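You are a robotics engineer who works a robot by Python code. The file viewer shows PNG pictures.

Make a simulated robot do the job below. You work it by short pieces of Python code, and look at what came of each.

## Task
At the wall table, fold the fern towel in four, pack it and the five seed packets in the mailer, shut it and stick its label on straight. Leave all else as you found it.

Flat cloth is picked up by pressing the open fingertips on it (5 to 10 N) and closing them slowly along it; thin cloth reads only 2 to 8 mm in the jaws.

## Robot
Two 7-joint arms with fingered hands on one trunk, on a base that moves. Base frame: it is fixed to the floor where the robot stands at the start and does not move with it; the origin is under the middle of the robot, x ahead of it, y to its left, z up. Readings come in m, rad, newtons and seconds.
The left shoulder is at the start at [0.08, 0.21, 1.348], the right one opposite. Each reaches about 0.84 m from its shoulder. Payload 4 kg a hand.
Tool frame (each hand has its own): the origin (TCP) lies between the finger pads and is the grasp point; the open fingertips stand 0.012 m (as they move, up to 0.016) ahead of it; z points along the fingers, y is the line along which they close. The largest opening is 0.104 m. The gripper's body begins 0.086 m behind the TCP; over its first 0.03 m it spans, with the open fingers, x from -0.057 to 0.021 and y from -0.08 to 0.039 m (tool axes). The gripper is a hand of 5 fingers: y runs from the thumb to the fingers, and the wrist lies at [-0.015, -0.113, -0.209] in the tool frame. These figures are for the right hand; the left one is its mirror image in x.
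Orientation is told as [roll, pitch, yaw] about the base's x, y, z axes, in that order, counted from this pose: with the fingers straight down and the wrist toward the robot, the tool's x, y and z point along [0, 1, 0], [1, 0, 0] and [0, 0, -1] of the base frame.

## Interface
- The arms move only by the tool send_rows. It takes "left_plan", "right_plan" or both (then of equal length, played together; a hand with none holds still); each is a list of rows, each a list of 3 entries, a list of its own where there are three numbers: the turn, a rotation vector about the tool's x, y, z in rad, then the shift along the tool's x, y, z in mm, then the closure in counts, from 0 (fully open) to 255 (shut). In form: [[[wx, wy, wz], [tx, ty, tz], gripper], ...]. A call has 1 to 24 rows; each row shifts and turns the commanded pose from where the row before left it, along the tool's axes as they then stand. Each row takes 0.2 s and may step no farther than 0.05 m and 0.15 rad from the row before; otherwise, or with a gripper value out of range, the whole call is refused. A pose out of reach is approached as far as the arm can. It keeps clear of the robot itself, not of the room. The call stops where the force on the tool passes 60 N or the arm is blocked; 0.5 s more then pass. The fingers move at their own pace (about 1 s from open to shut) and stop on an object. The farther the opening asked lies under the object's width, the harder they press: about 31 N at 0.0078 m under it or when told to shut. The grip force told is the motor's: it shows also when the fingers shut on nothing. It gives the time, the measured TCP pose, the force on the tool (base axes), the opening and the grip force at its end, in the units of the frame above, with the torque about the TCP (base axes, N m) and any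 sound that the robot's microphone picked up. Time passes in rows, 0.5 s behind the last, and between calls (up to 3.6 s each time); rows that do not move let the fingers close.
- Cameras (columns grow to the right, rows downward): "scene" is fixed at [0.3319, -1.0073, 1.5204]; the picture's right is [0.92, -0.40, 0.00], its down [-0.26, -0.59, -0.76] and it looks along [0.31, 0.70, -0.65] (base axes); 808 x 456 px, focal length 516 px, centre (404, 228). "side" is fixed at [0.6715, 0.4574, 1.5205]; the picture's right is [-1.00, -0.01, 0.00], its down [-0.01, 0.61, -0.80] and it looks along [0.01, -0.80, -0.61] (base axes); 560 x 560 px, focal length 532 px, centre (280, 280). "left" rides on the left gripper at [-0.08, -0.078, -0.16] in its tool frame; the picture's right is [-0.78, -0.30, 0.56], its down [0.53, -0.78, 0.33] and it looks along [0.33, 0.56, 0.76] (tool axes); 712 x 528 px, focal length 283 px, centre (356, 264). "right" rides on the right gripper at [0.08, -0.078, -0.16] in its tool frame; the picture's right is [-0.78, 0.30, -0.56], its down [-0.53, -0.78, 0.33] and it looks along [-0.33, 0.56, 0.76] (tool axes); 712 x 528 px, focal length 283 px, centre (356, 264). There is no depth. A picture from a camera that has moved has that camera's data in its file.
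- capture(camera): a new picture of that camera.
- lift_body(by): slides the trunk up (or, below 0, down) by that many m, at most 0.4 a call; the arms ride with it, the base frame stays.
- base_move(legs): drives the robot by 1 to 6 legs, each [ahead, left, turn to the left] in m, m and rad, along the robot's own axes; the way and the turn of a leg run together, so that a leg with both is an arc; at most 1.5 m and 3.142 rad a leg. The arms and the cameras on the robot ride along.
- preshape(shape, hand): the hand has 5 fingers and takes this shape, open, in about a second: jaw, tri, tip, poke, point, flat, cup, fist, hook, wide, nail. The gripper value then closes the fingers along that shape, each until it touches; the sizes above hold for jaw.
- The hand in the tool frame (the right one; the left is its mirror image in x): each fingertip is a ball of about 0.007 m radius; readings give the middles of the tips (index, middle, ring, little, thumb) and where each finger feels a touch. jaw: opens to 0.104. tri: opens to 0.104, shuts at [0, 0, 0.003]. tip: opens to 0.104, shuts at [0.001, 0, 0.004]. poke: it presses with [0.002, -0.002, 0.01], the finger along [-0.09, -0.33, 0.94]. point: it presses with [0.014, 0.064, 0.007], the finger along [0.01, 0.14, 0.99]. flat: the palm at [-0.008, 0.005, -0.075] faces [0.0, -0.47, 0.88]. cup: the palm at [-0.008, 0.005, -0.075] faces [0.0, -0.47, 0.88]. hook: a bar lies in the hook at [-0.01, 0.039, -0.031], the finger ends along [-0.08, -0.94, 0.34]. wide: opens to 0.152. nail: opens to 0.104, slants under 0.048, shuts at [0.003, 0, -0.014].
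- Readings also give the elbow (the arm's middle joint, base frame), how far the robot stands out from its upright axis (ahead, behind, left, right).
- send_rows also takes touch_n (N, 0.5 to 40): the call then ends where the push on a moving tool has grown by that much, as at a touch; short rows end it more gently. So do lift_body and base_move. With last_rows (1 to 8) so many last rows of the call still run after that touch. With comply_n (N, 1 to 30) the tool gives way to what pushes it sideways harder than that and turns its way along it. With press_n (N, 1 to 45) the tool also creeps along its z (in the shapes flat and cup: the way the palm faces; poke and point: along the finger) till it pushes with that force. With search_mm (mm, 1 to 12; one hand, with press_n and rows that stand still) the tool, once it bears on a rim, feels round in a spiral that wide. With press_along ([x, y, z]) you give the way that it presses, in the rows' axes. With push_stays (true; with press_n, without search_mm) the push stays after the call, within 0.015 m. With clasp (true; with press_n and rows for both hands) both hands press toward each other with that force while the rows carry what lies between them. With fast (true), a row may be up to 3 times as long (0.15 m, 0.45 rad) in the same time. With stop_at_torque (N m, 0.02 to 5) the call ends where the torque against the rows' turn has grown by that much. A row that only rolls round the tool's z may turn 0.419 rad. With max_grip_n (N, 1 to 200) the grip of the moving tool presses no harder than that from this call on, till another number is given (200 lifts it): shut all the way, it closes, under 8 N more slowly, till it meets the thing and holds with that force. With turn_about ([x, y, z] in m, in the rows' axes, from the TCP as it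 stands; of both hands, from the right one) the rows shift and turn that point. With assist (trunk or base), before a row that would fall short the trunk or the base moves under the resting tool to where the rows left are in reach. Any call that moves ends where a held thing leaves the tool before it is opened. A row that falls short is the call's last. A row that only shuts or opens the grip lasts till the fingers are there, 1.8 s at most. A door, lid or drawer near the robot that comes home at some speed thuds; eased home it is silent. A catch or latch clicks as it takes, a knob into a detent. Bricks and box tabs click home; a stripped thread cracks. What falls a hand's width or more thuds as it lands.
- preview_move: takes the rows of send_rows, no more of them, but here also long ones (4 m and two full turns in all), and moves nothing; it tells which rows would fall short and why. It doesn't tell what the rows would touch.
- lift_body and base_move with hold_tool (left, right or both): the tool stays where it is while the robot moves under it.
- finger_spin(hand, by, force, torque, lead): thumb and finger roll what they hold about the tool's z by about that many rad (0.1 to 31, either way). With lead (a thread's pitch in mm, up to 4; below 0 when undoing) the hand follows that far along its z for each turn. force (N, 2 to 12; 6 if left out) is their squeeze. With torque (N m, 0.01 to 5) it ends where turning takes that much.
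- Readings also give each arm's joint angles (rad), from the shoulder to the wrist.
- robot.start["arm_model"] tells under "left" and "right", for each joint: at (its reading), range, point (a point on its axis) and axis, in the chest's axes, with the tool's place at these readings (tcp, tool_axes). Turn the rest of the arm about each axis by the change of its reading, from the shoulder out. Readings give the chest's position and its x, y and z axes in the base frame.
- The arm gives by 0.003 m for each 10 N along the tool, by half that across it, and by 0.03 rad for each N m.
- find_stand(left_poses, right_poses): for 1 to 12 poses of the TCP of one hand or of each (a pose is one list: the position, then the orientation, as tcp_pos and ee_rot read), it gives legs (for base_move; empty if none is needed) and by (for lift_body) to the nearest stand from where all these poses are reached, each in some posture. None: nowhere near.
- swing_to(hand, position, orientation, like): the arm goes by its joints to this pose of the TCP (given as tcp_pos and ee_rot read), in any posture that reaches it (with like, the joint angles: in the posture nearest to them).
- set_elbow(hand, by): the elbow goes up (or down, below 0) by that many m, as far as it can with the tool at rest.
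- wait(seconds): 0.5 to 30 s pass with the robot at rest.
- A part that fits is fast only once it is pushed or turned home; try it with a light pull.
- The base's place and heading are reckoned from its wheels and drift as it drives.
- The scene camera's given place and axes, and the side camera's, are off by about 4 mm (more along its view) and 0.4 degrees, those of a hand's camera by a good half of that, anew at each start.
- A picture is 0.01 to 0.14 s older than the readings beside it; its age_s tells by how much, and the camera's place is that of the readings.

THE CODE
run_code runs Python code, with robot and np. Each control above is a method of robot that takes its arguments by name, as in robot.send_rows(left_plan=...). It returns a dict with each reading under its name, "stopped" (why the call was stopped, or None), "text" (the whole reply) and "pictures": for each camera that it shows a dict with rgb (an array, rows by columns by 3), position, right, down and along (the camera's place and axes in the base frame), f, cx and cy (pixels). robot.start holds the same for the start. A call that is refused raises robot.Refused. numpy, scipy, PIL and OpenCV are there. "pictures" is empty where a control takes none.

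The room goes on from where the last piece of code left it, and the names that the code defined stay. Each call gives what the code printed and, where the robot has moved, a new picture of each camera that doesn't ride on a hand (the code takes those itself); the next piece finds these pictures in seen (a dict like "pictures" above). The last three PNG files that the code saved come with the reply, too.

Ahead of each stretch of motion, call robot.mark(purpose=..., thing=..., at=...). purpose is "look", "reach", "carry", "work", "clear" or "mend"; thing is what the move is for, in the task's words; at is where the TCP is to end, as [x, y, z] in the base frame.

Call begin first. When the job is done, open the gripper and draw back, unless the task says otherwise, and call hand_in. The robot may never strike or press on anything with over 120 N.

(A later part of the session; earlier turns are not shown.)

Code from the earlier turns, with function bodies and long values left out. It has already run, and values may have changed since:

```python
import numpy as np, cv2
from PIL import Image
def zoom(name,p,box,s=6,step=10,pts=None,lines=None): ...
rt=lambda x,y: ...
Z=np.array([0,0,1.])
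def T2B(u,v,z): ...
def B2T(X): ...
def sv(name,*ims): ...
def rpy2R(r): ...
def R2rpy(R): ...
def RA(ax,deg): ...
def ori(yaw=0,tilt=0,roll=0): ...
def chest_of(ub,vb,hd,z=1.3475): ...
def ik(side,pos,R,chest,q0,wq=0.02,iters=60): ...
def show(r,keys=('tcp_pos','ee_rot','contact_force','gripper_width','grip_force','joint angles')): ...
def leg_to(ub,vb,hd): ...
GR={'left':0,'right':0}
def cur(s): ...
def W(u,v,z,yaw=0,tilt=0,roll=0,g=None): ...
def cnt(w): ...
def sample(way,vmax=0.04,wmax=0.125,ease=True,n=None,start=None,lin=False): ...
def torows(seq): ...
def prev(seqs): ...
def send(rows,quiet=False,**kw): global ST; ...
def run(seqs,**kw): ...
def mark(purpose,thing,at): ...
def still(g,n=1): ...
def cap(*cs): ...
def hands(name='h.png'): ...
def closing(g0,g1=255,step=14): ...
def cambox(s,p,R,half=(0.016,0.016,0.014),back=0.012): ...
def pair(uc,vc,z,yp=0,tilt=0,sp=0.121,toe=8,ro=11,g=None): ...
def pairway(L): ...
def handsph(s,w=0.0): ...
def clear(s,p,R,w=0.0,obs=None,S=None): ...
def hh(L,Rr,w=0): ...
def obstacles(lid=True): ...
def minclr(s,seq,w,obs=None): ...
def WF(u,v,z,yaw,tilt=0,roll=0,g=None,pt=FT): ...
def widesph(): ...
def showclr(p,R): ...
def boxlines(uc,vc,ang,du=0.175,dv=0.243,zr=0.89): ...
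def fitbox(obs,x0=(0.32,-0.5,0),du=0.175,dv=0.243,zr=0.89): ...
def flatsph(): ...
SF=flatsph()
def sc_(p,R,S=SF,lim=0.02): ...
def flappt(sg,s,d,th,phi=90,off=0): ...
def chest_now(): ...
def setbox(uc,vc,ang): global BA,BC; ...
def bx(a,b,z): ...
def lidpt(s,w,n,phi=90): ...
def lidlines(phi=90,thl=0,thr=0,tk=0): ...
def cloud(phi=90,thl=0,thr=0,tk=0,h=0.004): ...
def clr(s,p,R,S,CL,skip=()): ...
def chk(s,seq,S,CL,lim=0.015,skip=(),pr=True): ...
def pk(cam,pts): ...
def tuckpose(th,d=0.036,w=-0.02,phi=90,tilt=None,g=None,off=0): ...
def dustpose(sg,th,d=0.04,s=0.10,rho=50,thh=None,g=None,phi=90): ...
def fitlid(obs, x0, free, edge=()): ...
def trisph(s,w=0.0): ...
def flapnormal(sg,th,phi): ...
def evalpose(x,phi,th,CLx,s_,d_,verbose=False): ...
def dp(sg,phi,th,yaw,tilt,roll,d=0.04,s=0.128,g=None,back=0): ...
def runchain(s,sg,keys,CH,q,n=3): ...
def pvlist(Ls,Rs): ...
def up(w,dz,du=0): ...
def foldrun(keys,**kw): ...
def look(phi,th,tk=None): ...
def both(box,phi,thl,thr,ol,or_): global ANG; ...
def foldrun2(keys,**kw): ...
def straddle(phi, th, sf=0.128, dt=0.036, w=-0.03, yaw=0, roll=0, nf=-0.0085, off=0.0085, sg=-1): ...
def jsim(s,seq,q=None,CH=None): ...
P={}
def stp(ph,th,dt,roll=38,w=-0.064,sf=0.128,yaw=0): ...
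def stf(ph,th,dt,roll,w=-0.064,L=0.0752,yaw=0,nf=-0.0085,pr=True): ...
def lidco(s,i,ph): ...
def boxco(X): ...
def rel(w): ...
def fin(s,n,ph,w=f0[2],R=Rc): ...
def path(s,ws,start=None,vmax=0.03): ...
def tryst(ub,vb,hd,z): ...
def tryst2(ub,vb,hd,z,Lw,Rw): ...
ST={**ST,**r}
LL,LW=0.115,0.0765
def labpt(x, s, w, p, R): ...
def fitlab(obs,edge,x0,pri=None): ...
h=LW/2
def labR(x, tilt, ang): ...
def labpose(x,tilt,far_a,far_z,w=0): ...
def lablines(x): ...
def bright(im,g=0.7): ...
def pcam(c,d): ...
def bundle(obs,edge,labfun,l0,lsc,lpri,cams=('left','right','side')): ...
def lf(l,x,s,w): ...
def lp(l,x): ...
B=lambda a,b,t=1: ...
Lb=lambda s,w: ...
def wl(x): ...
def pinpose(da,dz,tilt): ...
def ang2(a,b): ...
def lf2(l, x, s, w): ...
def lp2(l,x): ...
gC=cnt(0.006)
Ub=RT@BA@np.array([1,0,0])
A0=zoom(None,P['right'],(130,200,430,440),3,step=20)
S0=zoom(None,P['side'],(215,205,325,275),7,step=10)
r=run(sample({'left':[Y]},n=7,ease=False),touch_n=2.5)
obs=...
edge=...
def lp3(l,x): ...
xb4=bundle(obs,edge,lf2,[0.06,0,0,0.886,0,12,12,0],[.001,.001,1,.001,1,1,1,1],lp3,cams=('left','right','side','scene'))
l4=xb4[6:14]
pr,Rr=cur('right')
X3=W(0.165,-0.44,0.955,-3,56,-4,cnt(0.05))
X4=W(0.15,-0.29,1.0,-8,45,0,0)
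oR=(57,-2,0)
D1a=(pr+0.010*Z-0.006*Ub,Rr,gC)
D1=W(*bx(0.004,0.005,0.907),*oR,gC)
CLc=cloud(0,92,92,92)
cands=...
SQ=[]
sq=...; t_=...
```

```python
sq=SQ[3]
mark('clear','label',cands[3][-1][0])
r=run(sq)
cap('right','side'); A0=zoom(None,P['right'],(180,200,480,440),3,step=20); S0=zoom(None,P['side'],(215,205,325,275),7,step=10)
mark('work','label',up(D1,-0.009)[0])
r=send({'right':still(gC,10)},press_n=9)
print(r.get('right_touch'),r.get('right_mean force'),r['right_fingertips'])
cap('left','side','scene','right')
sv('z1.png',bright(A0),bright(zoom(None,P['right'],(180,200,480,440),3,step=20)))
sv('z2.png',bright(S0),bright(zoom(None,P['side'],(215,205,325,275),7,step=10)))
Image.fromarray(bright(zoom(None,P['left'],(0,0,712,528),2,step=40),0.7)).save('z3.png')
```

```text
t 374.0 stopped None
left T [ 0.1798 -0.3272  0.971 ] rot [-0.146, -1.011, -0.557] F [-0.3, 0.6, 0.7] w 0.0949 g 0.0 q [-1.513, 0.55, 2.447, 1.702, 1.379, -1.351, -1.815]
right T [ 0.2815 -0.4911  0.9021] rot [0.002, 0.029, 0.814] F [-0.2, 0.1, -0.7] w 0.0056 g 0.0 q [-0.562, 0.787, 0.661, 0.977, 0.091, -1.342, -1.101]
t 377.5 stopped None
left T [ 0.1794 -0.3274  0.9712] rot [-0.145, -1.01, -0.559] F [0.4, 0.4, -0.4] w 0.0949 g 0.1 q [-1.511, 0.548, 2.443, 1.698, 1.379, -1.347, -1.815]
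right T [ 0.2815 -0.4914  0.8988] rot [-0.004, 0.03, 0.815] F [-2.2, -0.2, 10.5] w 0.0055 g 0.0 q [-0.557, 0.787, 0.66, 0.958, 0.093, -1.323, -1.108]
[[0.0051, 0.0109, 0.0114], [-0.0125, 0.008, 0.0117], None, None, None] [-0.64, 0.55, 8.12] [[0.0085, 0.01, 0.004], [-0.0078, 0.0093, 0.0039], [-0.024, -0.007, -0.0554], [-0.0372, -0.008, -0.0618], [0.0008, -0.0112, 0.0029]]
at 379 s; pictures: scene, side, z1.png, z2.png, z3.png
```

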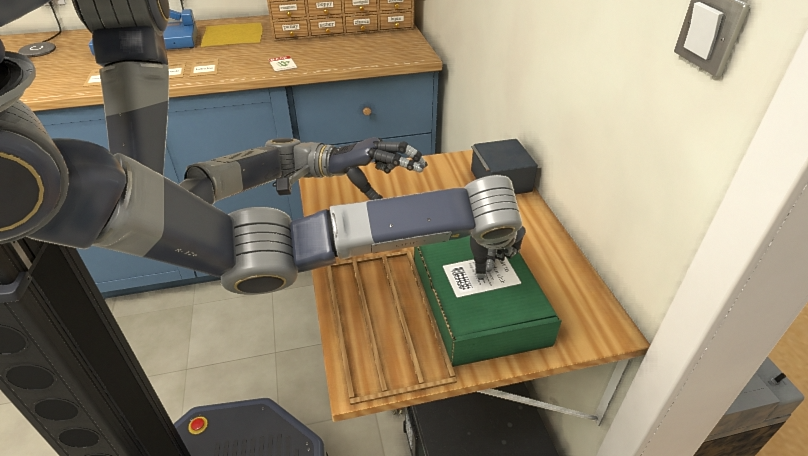

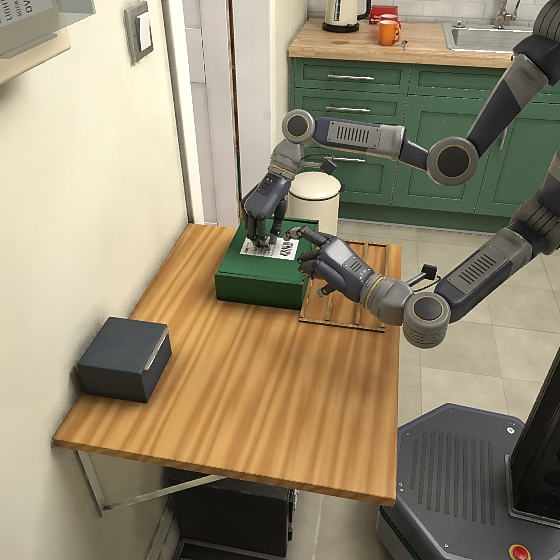

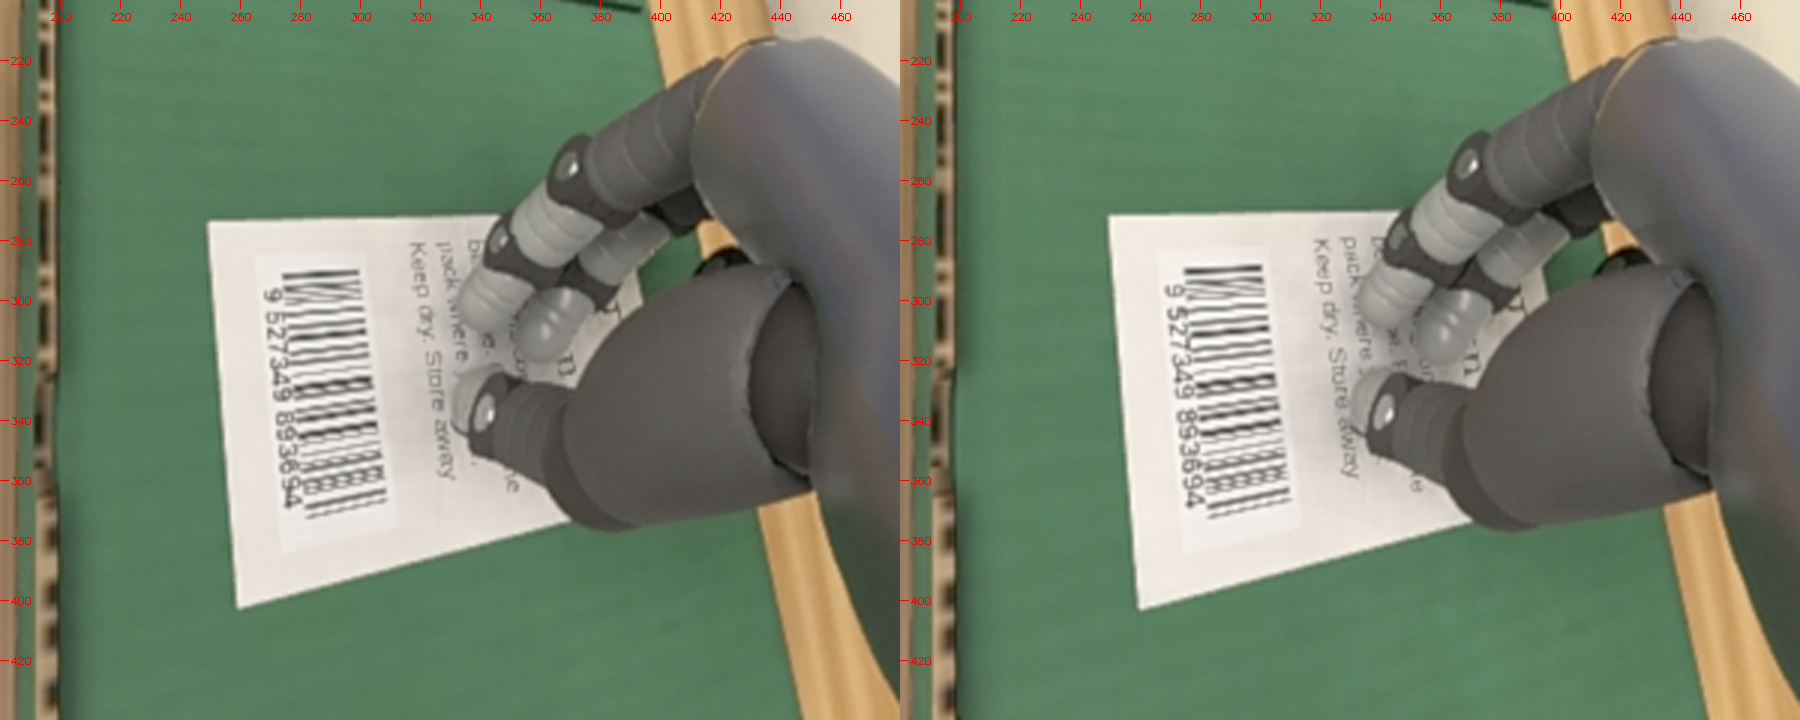

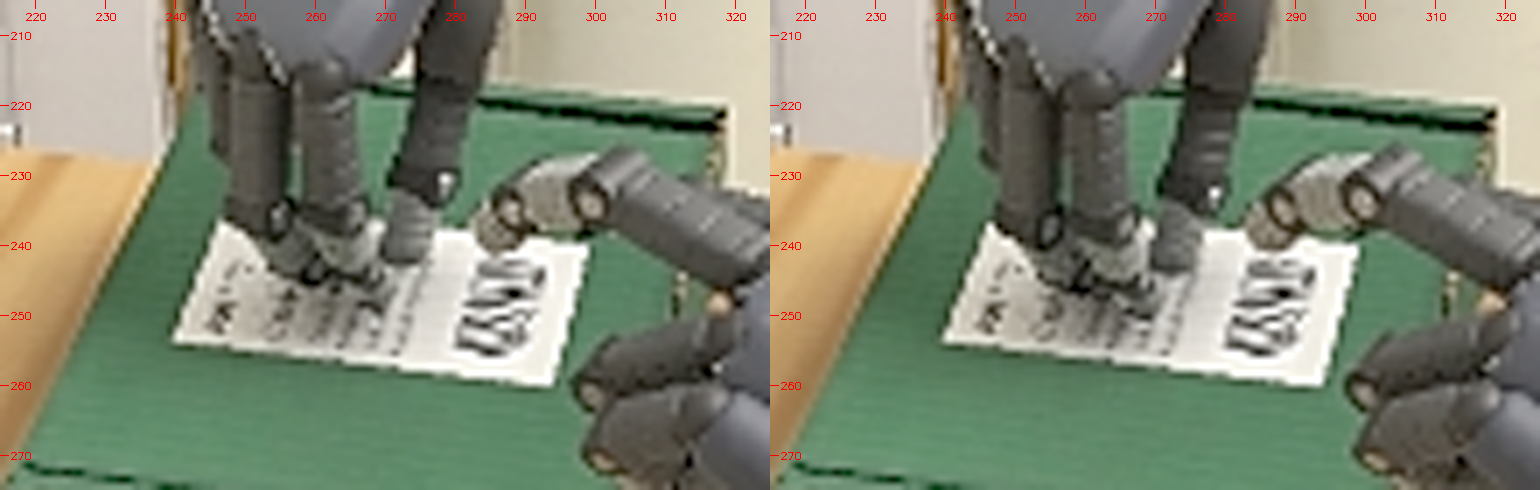

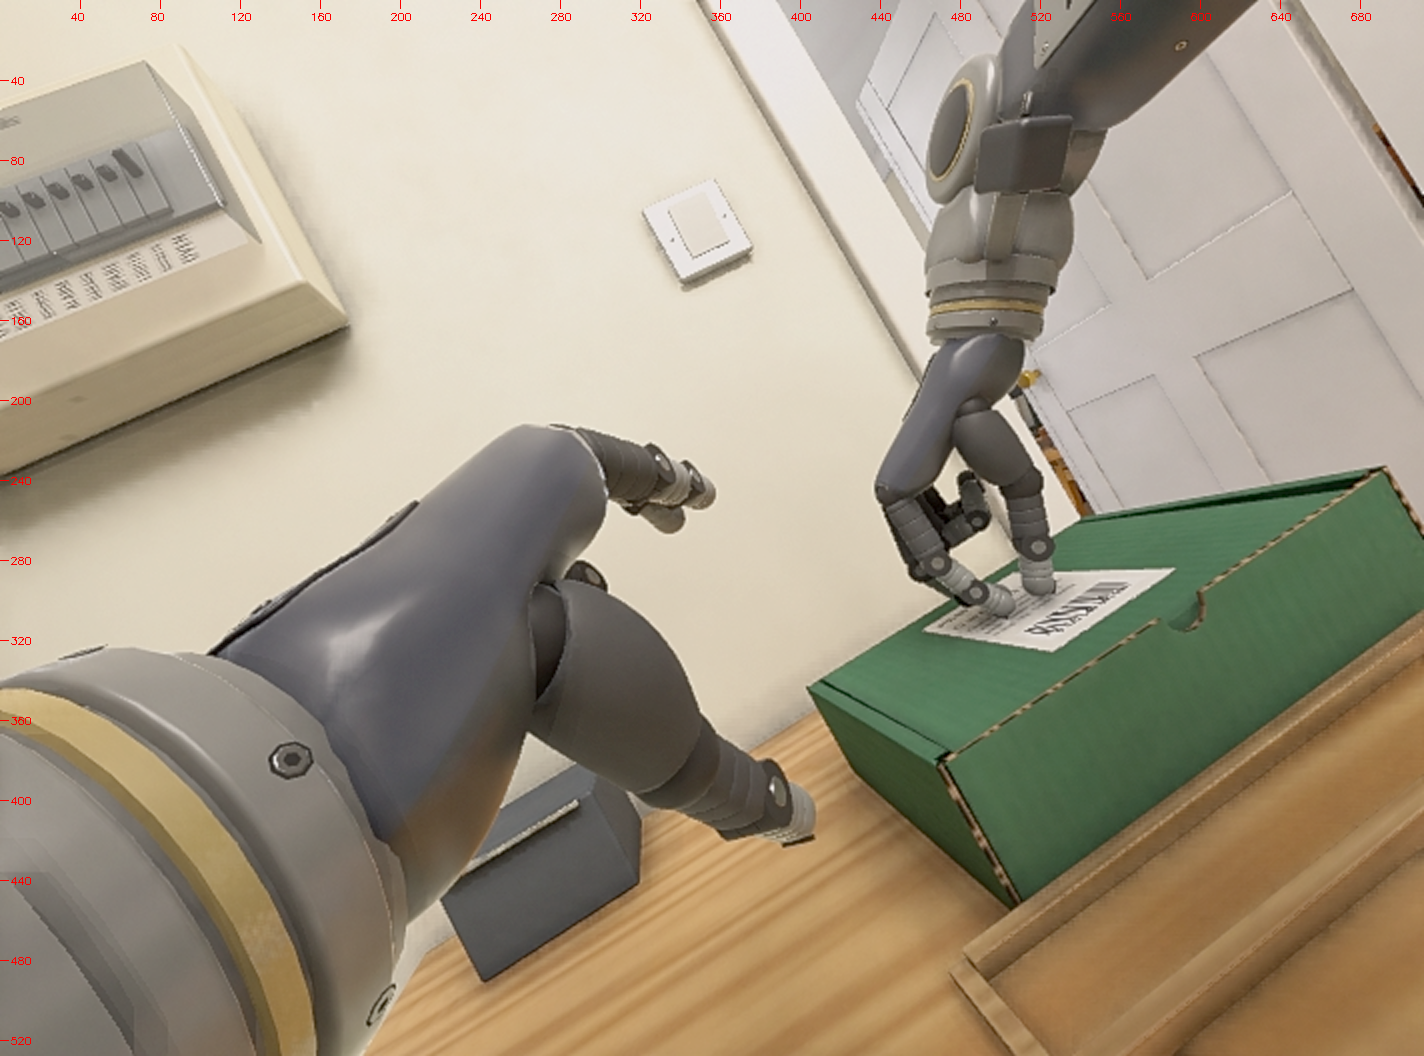

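```python
pr,Rr=cur('right')
D2a=(pr+0.009*Z-0.006*Ub,Rr,gC); D2=W(*bx(-0.036,0.005,0.9045),57,-1,0,gC)
sq=sample({'right':[D2a,D2]},vmax=0.02)
t_=prev(sq); assert t_.startswith('every row'); print(hh(cur('left'),D2,0.1))
mark('work','label',up(D2,-0.007)[0])
r=run(sq)
r=send({'right':still(gC,9)},press_n=9)
print(r.get('right_touch'),r.get('right_mean force'),r['right_fingertips'])
cap('left','side','scene','right')
sv('z1.png',bright(zoom(None,P['right'],(180,140,540,480),3,step=20)))
S0=robot.start['pictures']['scene']
sv('z2.png',zoom(None,S0,(300,220,500,425),4,step=20),zoom(None,P['scene'],(300,220,500,425),4,step=20))
S1=robot.start['pictures']['side']
sv('z3.png',zoom(None,S1,(60,200,410,420),2.5,step=20),zoom(None,P['side'],(60,200,410,420),2.5,step=20))
```

```text
preview 4 rows: every row is in reach
0.115
t 382.9 stopped None
left T [ 0.18   -0.3273  0.9711] rot [-0.146, -1.009, -0.556] F [-0.7, 1.0, 0.5] w 0.0949 g 0.0 q [-1.513, 0.55, 2.445, 1.702, 1.379, -1.349, -1.815]
right T [ 0.2409 -0.4934  0.8981] rot [0.005, 0.025, 0.816] F [-0.6, 0.3, -1.2] w 0.0061 g 0.0 q [-0.648, 0.648, 0.679, 1.189, 0.154, -1.403, -1.072]
t 385.4 stopped None
left T [ 0.1796 -0.3275  0.9711] rot [-0.148, -1.011, -0.559] F [0.0, 0.4, -0.2] w 0.0949 g 0.0 q [-1.511, 0.548, 2.443, 1.7, 1.379, -1.347, -1.815]
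right T [ 0.2428 -0.4929  0.8966] rot [-0.002, 0.014, 0.816] F [0.7, -0.8, 10.3] w 0.005 g 0.0 q [-0.646, 0.646, 0.677, 1.18, 0.161, -1.388, -1.077]
[[0.0048, 0.0108, 0.0117], [-0.012, 0.0078, 0.0124], None, None, [0.0039, -0.0143, 0.0125]] [-0.21, -0.04, 8.18] [[0.0092, 0.0096, 0.004], [-0.0073, 0.009, 0.0046], [-0.024, -0.007, -0.0554], [-0.0372, -0.008, -0.0618], [0.0008, -0.0112, 0.0029]]
at 387 s; pictures: scene, side, z1.png, z2.png, z3.png
```

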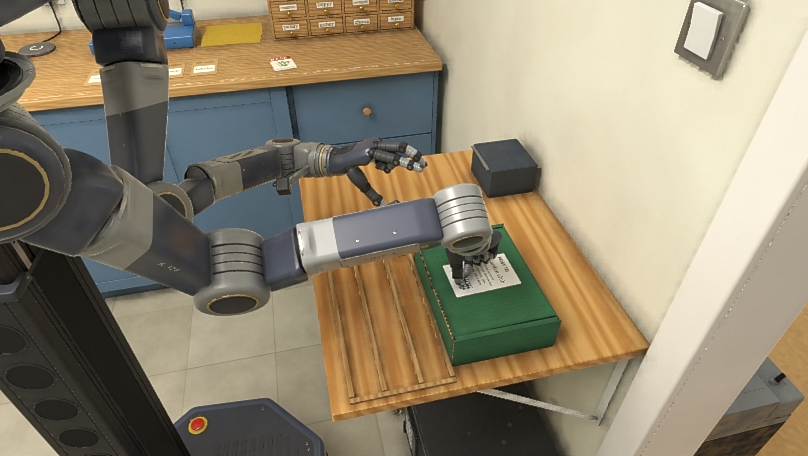

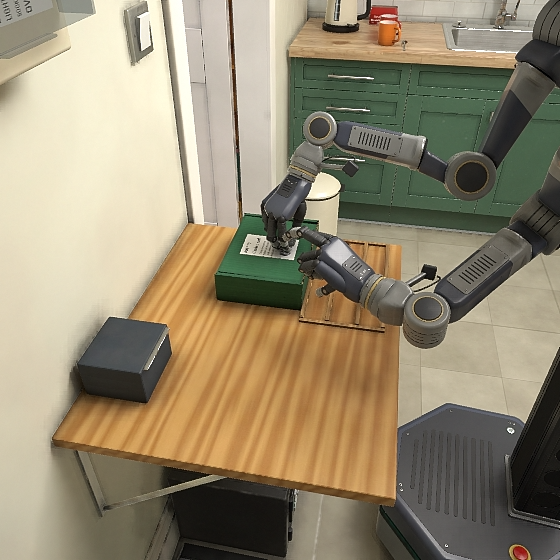

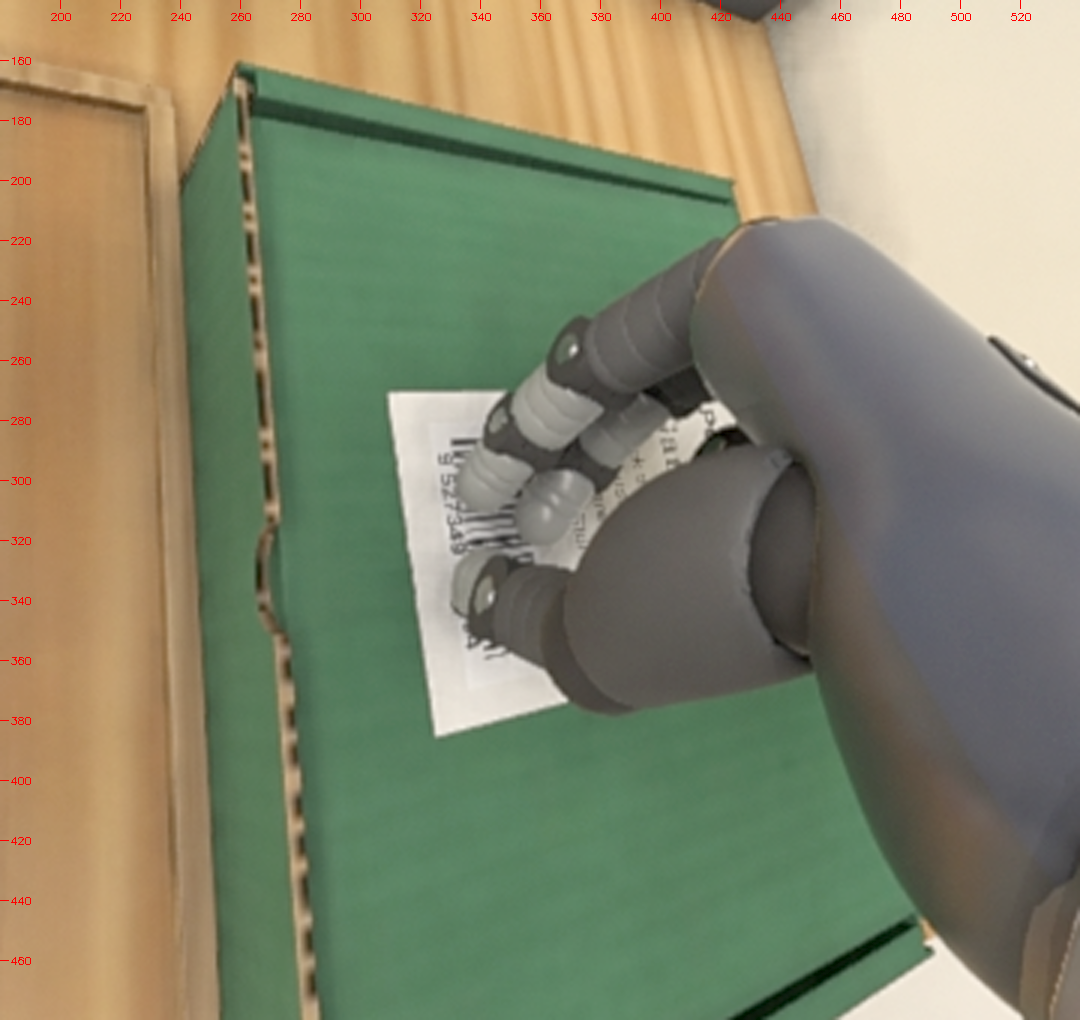

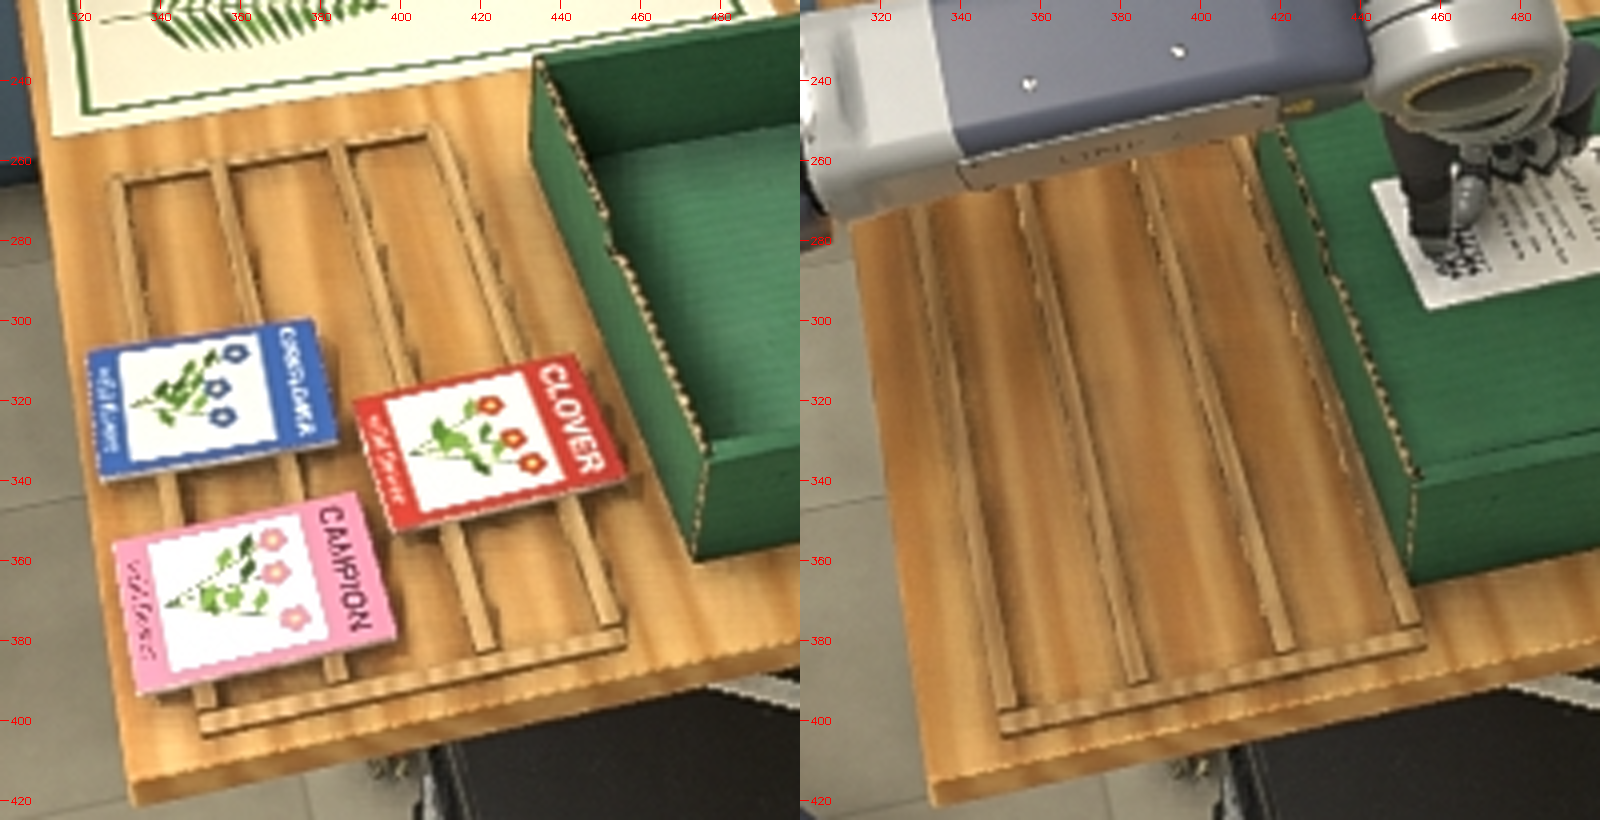

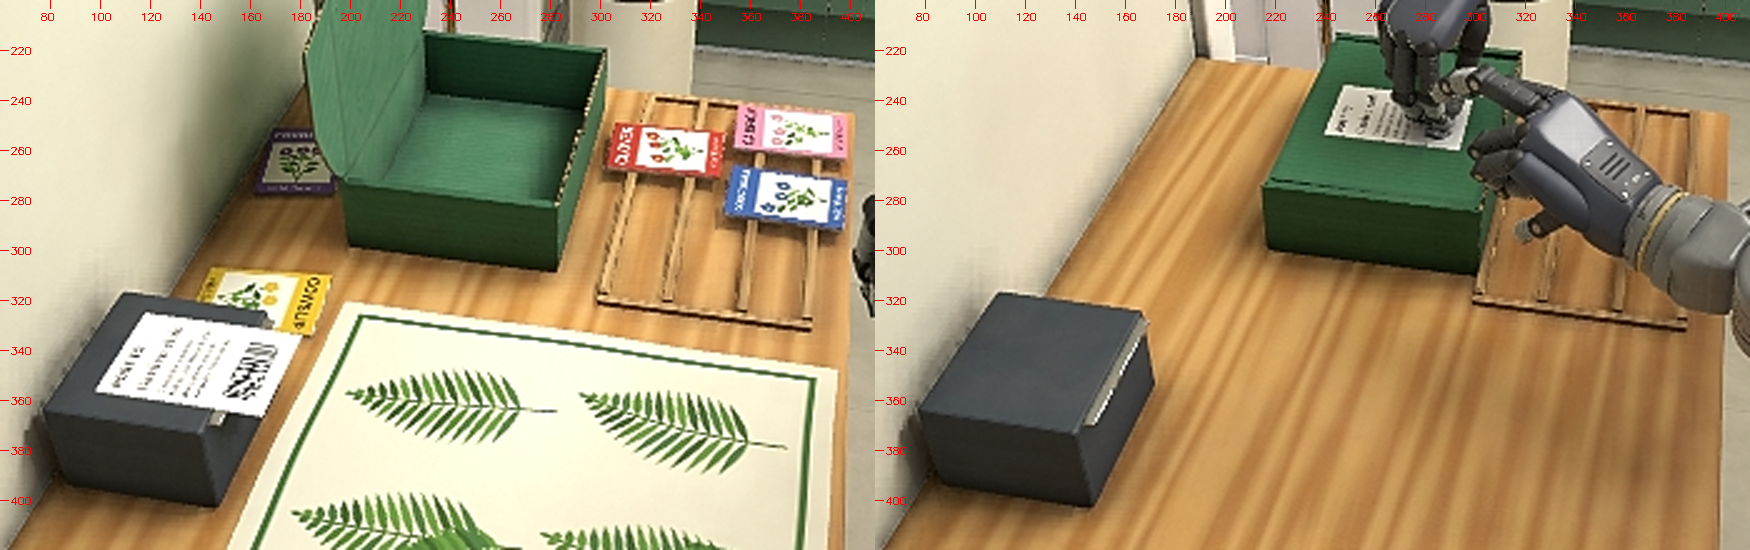

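```python
MTR=np.array([-0.0106,0.1062,-0.0194]); SFR=SF.copy(); SFR[:,0]*=-1
def WFl(a,w,z,yaw=50,tilt=6,roll=0):
    R=ori(yaw,tilt,roll); return (T2B(*bx(a,w,z))-R@MTR,R,0)
F0=WFl(0.025,0.008,0.95); F1=WFl(0.025,0.008,0.900); F2=WFl(0.010,0.008,0.891)
pr,Rr=cur('right'); Fa=(pr+0.014*Z,Rr,gC); F0=(F0[0],F0[1],gC)
for w_ in (F0,F1,F2): print(np.round(B2T(w_[0]),3),{k:v for k,v in clr('right',w_[0],w_[1],SFR,CLc).items() if v[0]<0.03})
print({k:v for k,v in clr('right',F0[0],F0[1],handsph('right',0.104),CLc).items() if v[0]<0.05})
t_=pvlist(None,[Fa,F0,F1,F2])[0]; print(t_); assert t_.startswith('every row')
mark('reach','label',F1[0])
r=run(sample({'right':[Fa,F0]},vmax=0.03))
r=robot.preshape(shape='flat',hand='right'); ST={**ST,**r}; GR['right']=0; print(r['right_fingertips'])
r=run(sample({'right':[F1]},vmax=0.02))
cap('left','side','scene','right'); PA={k:P[k] for k in P}
sv('z1.png',bright(zoom(None,P['scene'],(400,215,580,375),6,step=10)))
sv('z2.png',bright(zoom(None,P['side'],(205,195,335,315),7,step=10)))
sv('z3.png',bright(zoom(None,P['left'],(400,200,700,400),4,step=20)))
```

```text
[ 0.228 -0.561  0.92 ] {}
[ 0.228 -0.561  0.87 ] {'lid': (0.006, 5)}
[ 0.213 -0.562  0.861] {'lid': (-0.003, 0), 'tuck': (0.025, 21), 'front': (0.024, 21)}
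{'lid': (0.017, 20), 'dr': (0.019, 20), 'tuck': (0.017, 20), 'front': (0.014, 20), 'sides': (0.014, 20)}
every row is in reach
t 390.8 stopped None
left T [ 0.1799 -0.3275  0.9712] rot [-0.146, -1.011, -0.559] F [0.4, 0.0, -0.1] w 0.0949 g 0.0 q [-1.513, 0.55, 2.445, 1.702, 1.379, -1.349, -1.815]
right T [ 0.2246 -0.5631  0.9118] rot [0.004, -0.092, 0.689] F [0.1, 0.0, -1.0] w 0.0056 g 0.1 q [-0.592, 0.503, 0.766, 1.417, 0.318, -1.454, -1.107]
[[0.0116, 0.0917, -0.0202], [-0.0094, 0.1003, -0.0126], [-0.0323, 0.0929, -0.0187], [-0.0548, 0.07, -0.0296], [0.0466, 0.0529, -0.0449]]
t 393.5 stopped None
left T [ 0.1798 -0.3276  0.9711] rot [-0.146, -1.011, -0.559] F [0.3, 0.6, -0.7] w 0.0949 g 0.0 q [-1.513, 0.55, 2.445, 1.702, 1.379, -1.349, -1.815]
right T [ 0.2286 -0.5612  0.8729] rot [0.003, -0.112, 0.691] F [0.1, -0.8, -0.1] w 0.0958 g 0.0 q [-0.586, 0.463, 0.775, 1.312, 0.374, -1.326, -1.178]
at 395 s; pictures: scene, side, z1.png, z2.png, z3.png
```

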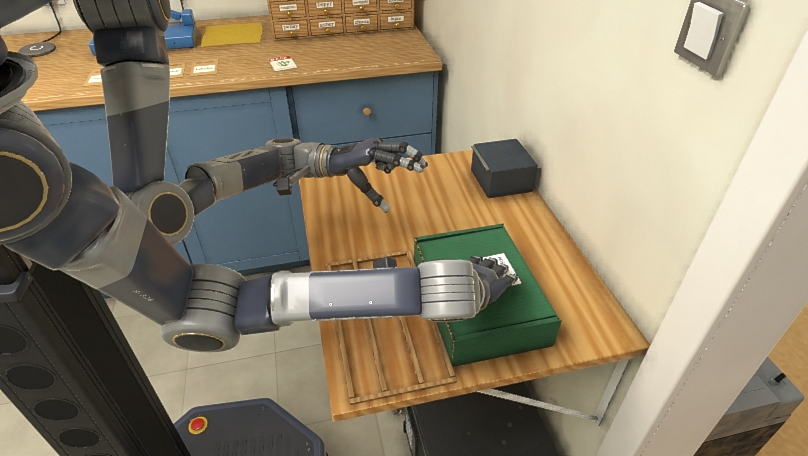

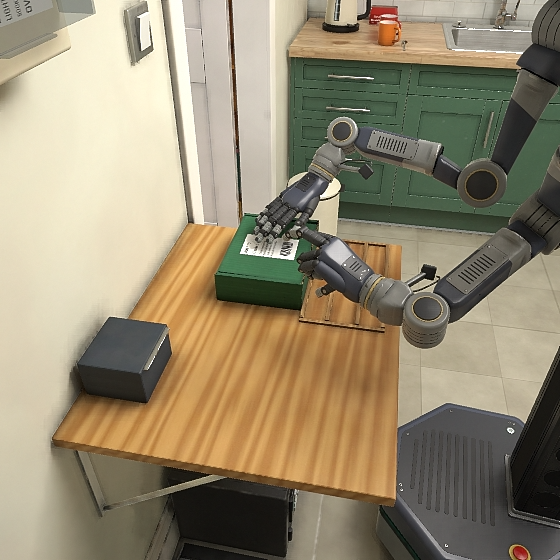

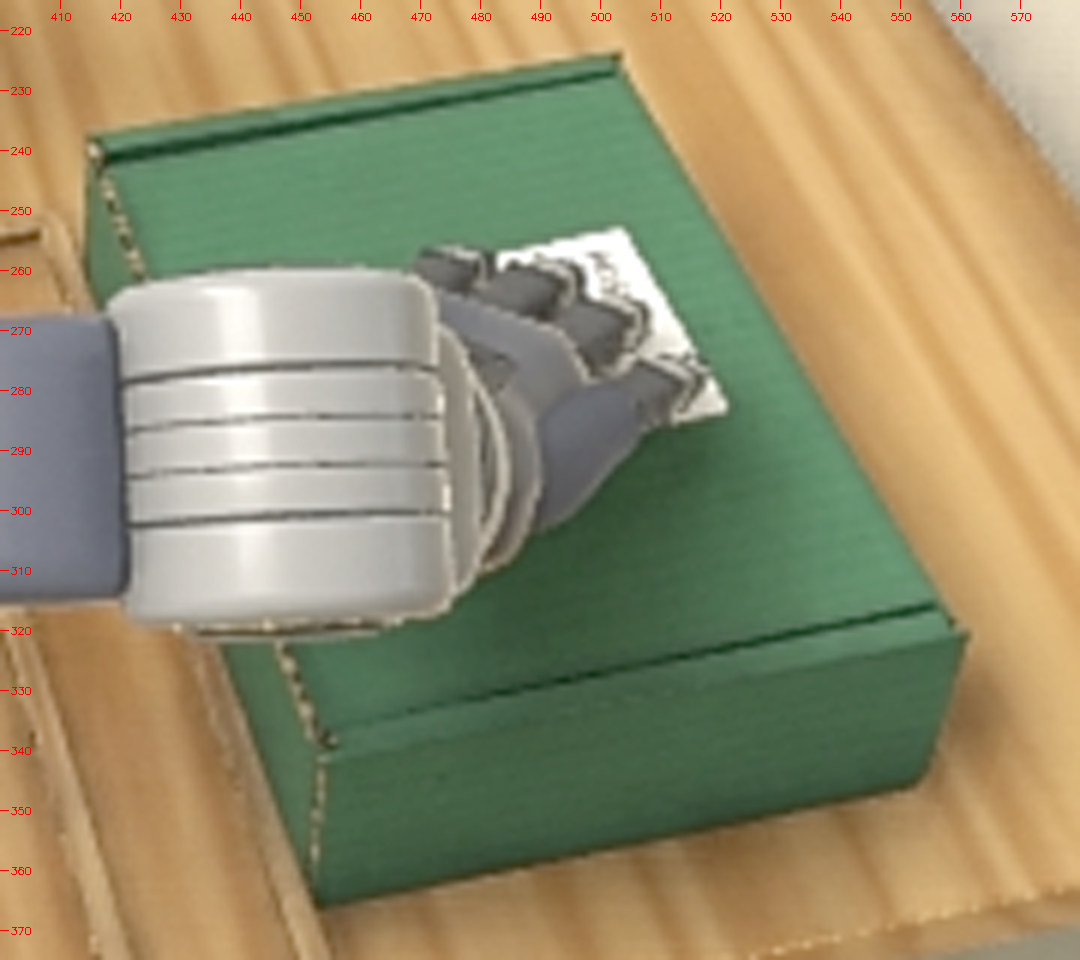

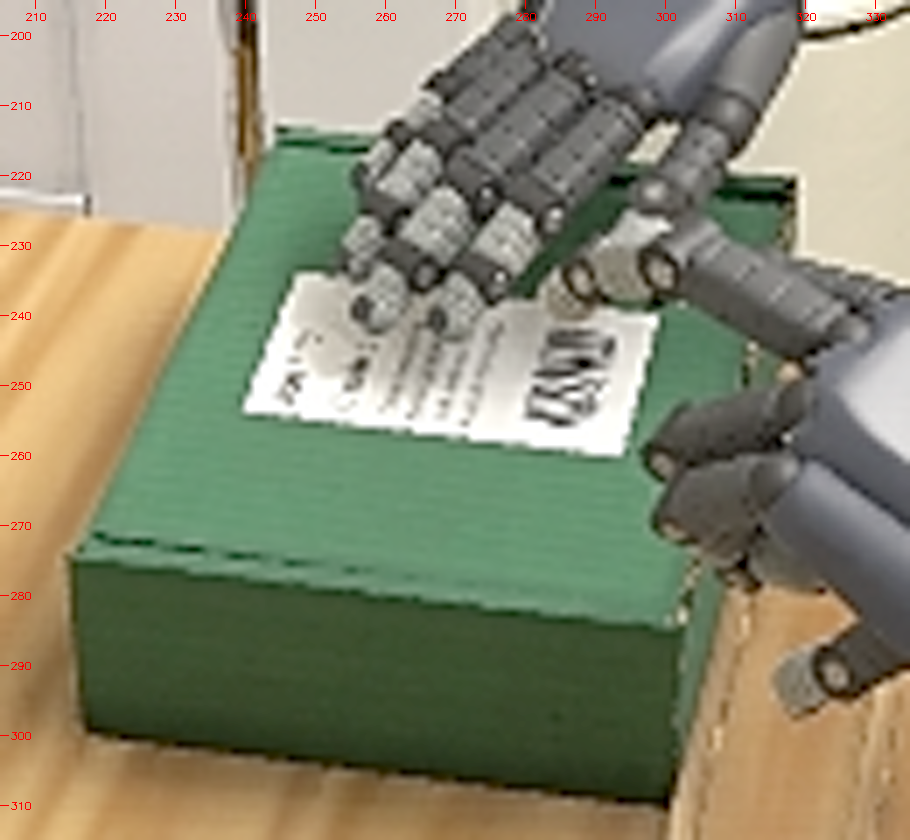

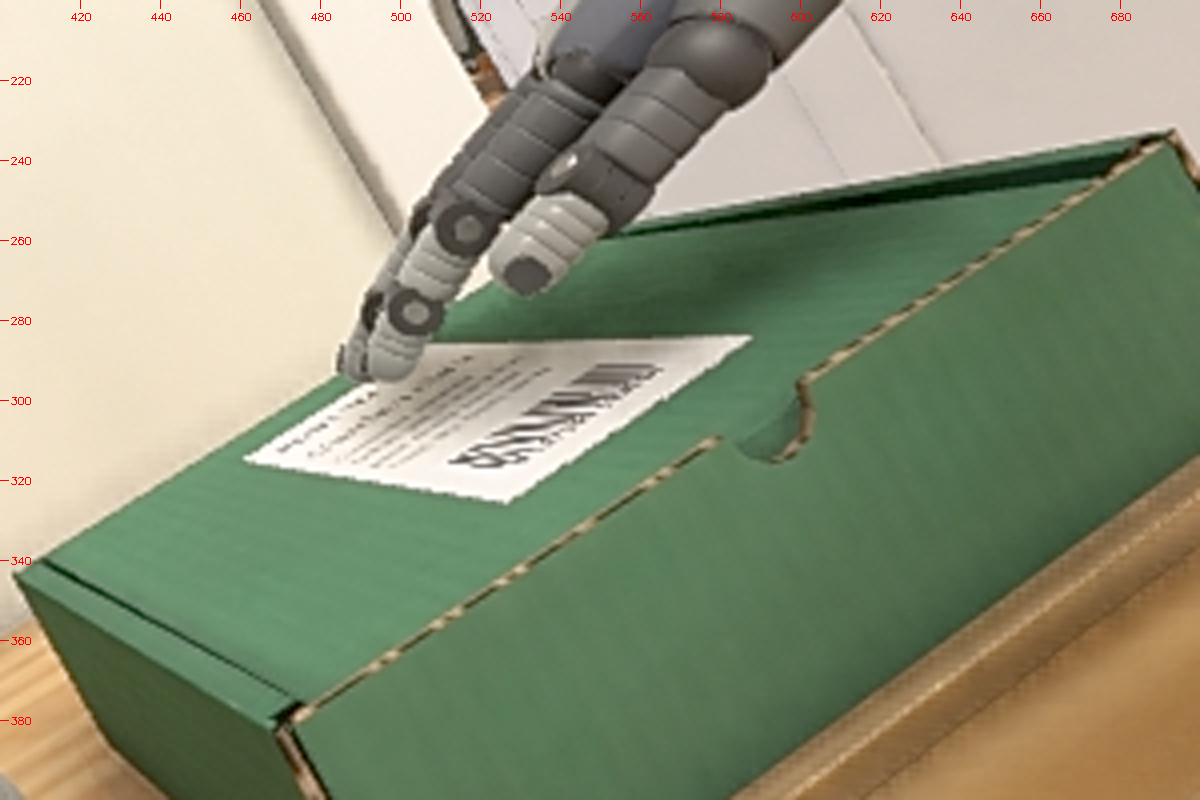

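```python
pr,Rr=cur('right'); dn=[float(x) for x in Rr.T@(-Z)]; st_=[float(x) for x in Rr.T@(-Ub)*4]
mark('work','label',pr-0.02*Ub-0.01*Z)
r=send({'right':still(0,6)+[[[0,0,0],st_,0] for _ in range(5)]},press_n=2,press_along=dn)
print(r.get('right_touch'),r['right_fingertips'])
cap('left','side','scene','right')
sv('z1.png',bright(zoom(None,PA['side'],(225,215,315,275),9,step=10)),bright(zoom(None,P['side'],(225,215,315,275),9,step=10)))
sv('z3.png',bright(zoom(None,PA['left'],(440,250,620,350),5,step=20)),bright(zoom(None,P['left'],(440,250,620,350),5,step=20)))
```

```text
t 398.1 stopped None
left T [ 0.1798 -0.3276  0.9711] rot [-0.146, -1.011, -0.559] F [0.2, -0.2, -0.8] w 0.0949 g 0.1 q [-1.513, 0.55, 2.445, 1.7, 1.379, -1.349, -1.815]
right T [ 0.2078 -0.5602  0.8626] rot [0.002, -0.114, 0.691] F [1.0, -0.1, -0.3] w 0.0958 g 0.0 q [-0.628, 0.382, 0.782, 1.374, 0.419, -1.309, -1.162]
None [[0.0117, 0.0954, -0.0241], [-0.0115, 0.1064, -0.0194], [-0.0336, 0.0964, -0.0248], [-0.0546, 0.0759, -0.0355], [0.0396, 0.0563, -0.0469]]
at 400 s; pictures: scene, side, z1.png, z3.png
```

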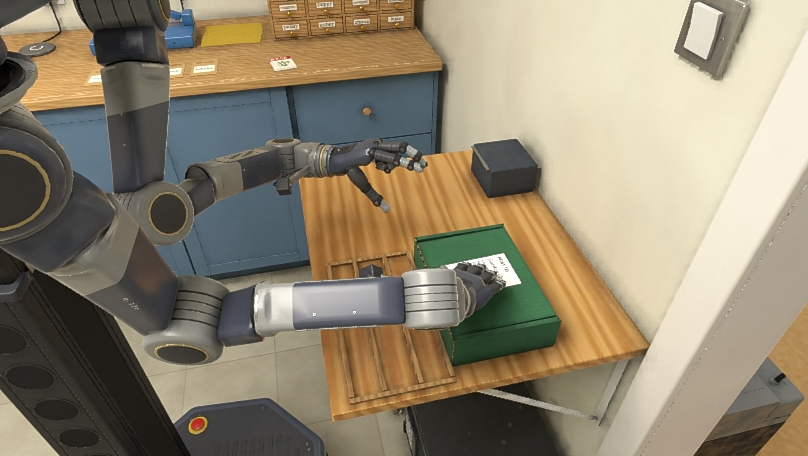

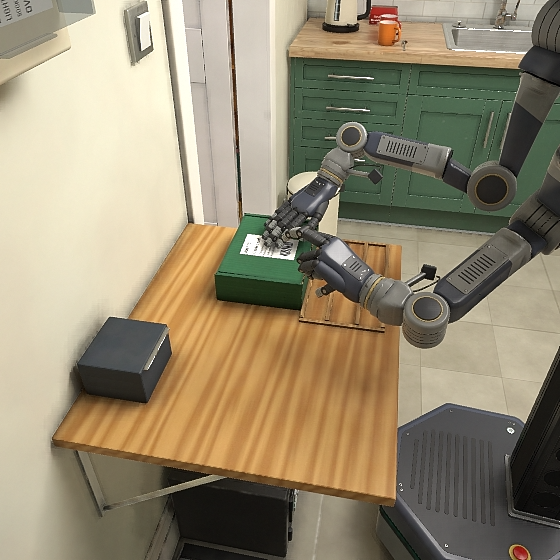

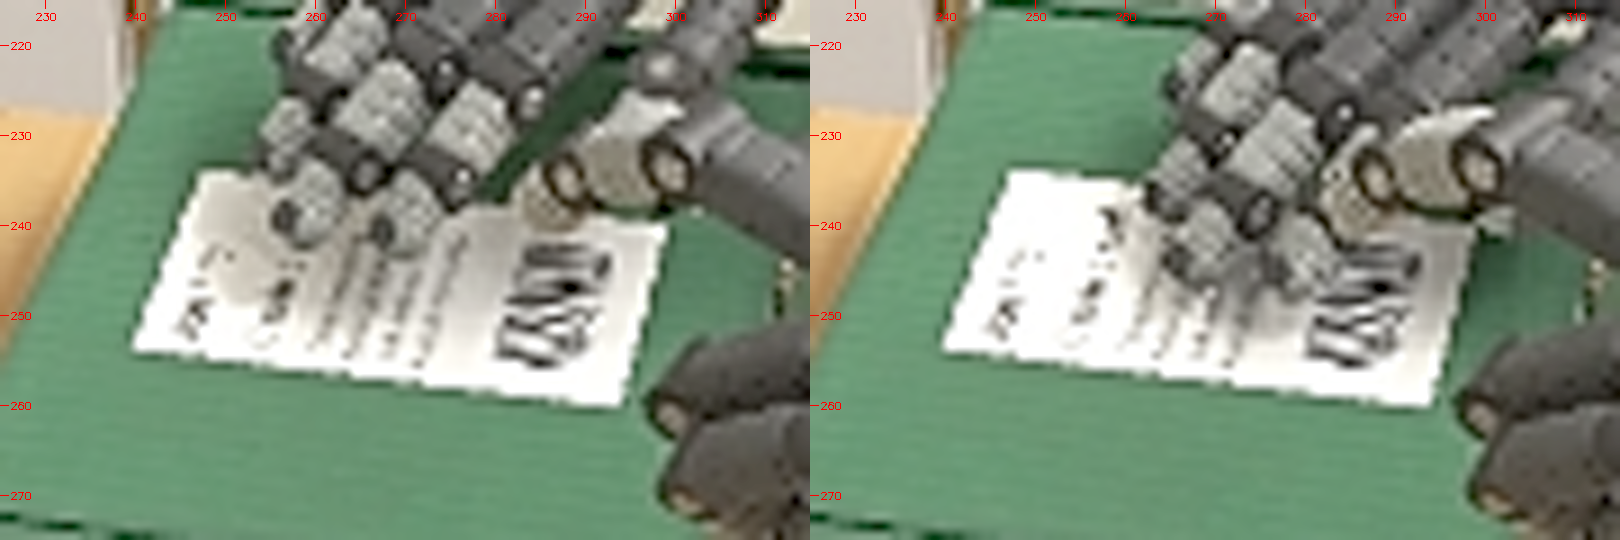

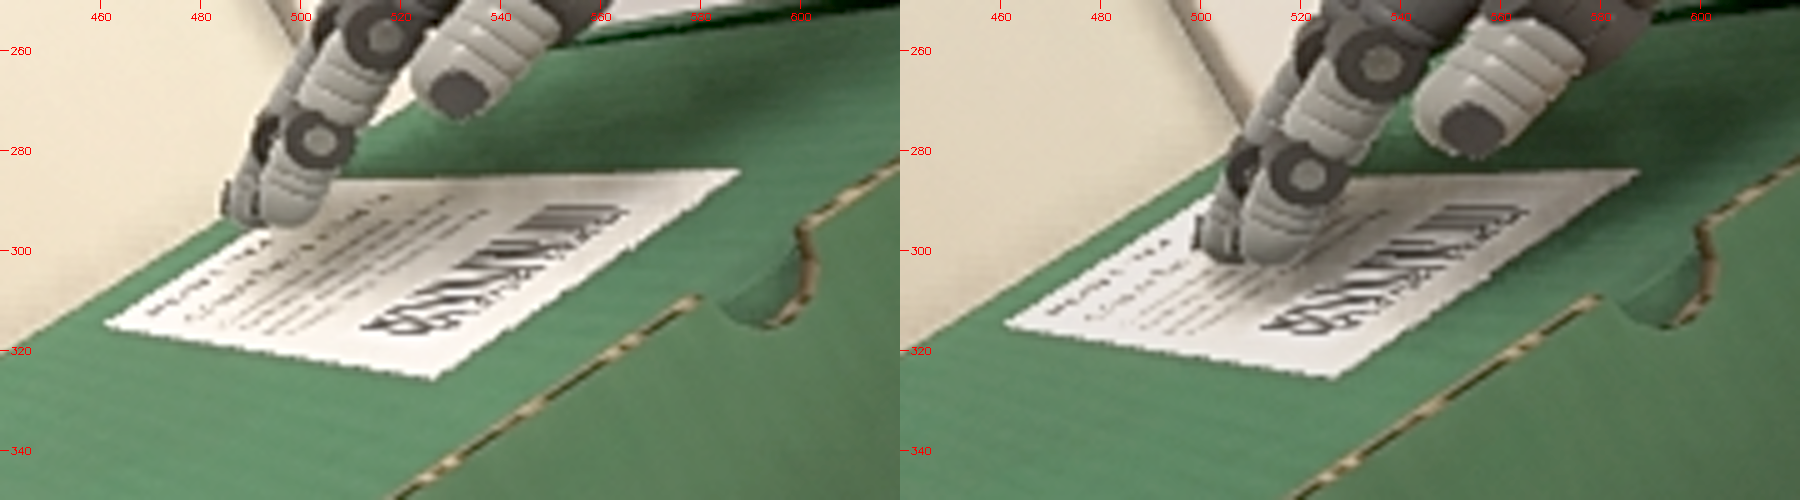

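```python
pr,Rr=cur('right'); dn=[float(x) for x in Rr.T@(-Z)]; st_=[float(x) for x in Rr.T@(-Ub)*4]
mark('work','label',pr-0.02*Ub-0.003*Z)
r=send({'right':still(0,6)},press_n=3.5,press_along=dn,push_stays=True)
print(r.get('right_touch'),r.get('right_mean force'),r['right_fingertips'])
if r.get('right_touch'):
    r=send({'right':[[[0,0,0],st_,0] for _ in range(5)]},press_n=3.5,press_along=dn)
    print(r.get('right_touch'),r['right_fingertips'])
cap('left','side','scene','right')
sv('z1.png',bright(zoom(None,PA['side'],(205,205,315,305),7,step=10)),bright(zoom(None,P['side'],(205,205,315,305),7,step=10)))
sv('z3.png',bright(zoom(None,PA['left'],(440,250,620,350),5,step=20)),bright(zoom(None,P['left'],(440,250,620,350),5,step=20)))
```

```text
t 402.0 stopped None
left T [ 0.1799 -0.3274  0.971 ] rot [-0.148, -1.011, -0.559] F [0.3, -0.1, 0.6] w 0.0949 g 0.1 q [-1.513, 0.55, 2.443, 1.7, 1.379, -1.347, -1.815]
right T [ 0.2086 -0.5598  0.8586] rot [-0.001, -0.12, 0.691] F [-0.2, 0.4, 1.6] w 0.0958 g 0.0 q [-0.628, 0.377, 0.784, 1.358, 0.433, -1.29, -1.175]
[None, [-0.0107, 0.1069, -0.0151], None, None, None] [-0.19, -0.18, 1.23] [[0.0117, 0.0954, -0.0241], [-0.0109, 0.1071, -0.0212], [-0.0336, 0.0964, -0.0248], [-0.0546, 0.0759, -0.0355], [0.0396, 0.0563, -0.0469]]
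t 403.7 stopped None
left T [ 0.1798 -0.3275  0.9711] rot [-0.146, -1.011, -0.559] F [0.1, 0.6, 0.4] w 0.0949 g 0.2 q [-1.511, 0.55, 2.443, 1.7, 1.379, -1.347, -1.815]
right T [ 0.1892 -0.5608  0.8571] rot [-0.001, -0.124, 0.687] F [2.6, -0.2, 3.9] w 0.0958 g 0.0 q [-0.67, 0.298, 0.785, 1.436, 0.476, -1.283, -1.141]
[None, [-0.0109, 0.1045, -0.0149], None, None, None] [[0.0117, 0.0954, -0.0241], [-0.0113, 0.106, -0.0205], [-0.0336, 0.0964, -0.0248], [-0.0546, 0.0759, -0.0355], [0.0396, 0.0563, -0.0469]]
at 406 s; pictures: scene, side, z1.png, z3.png
```

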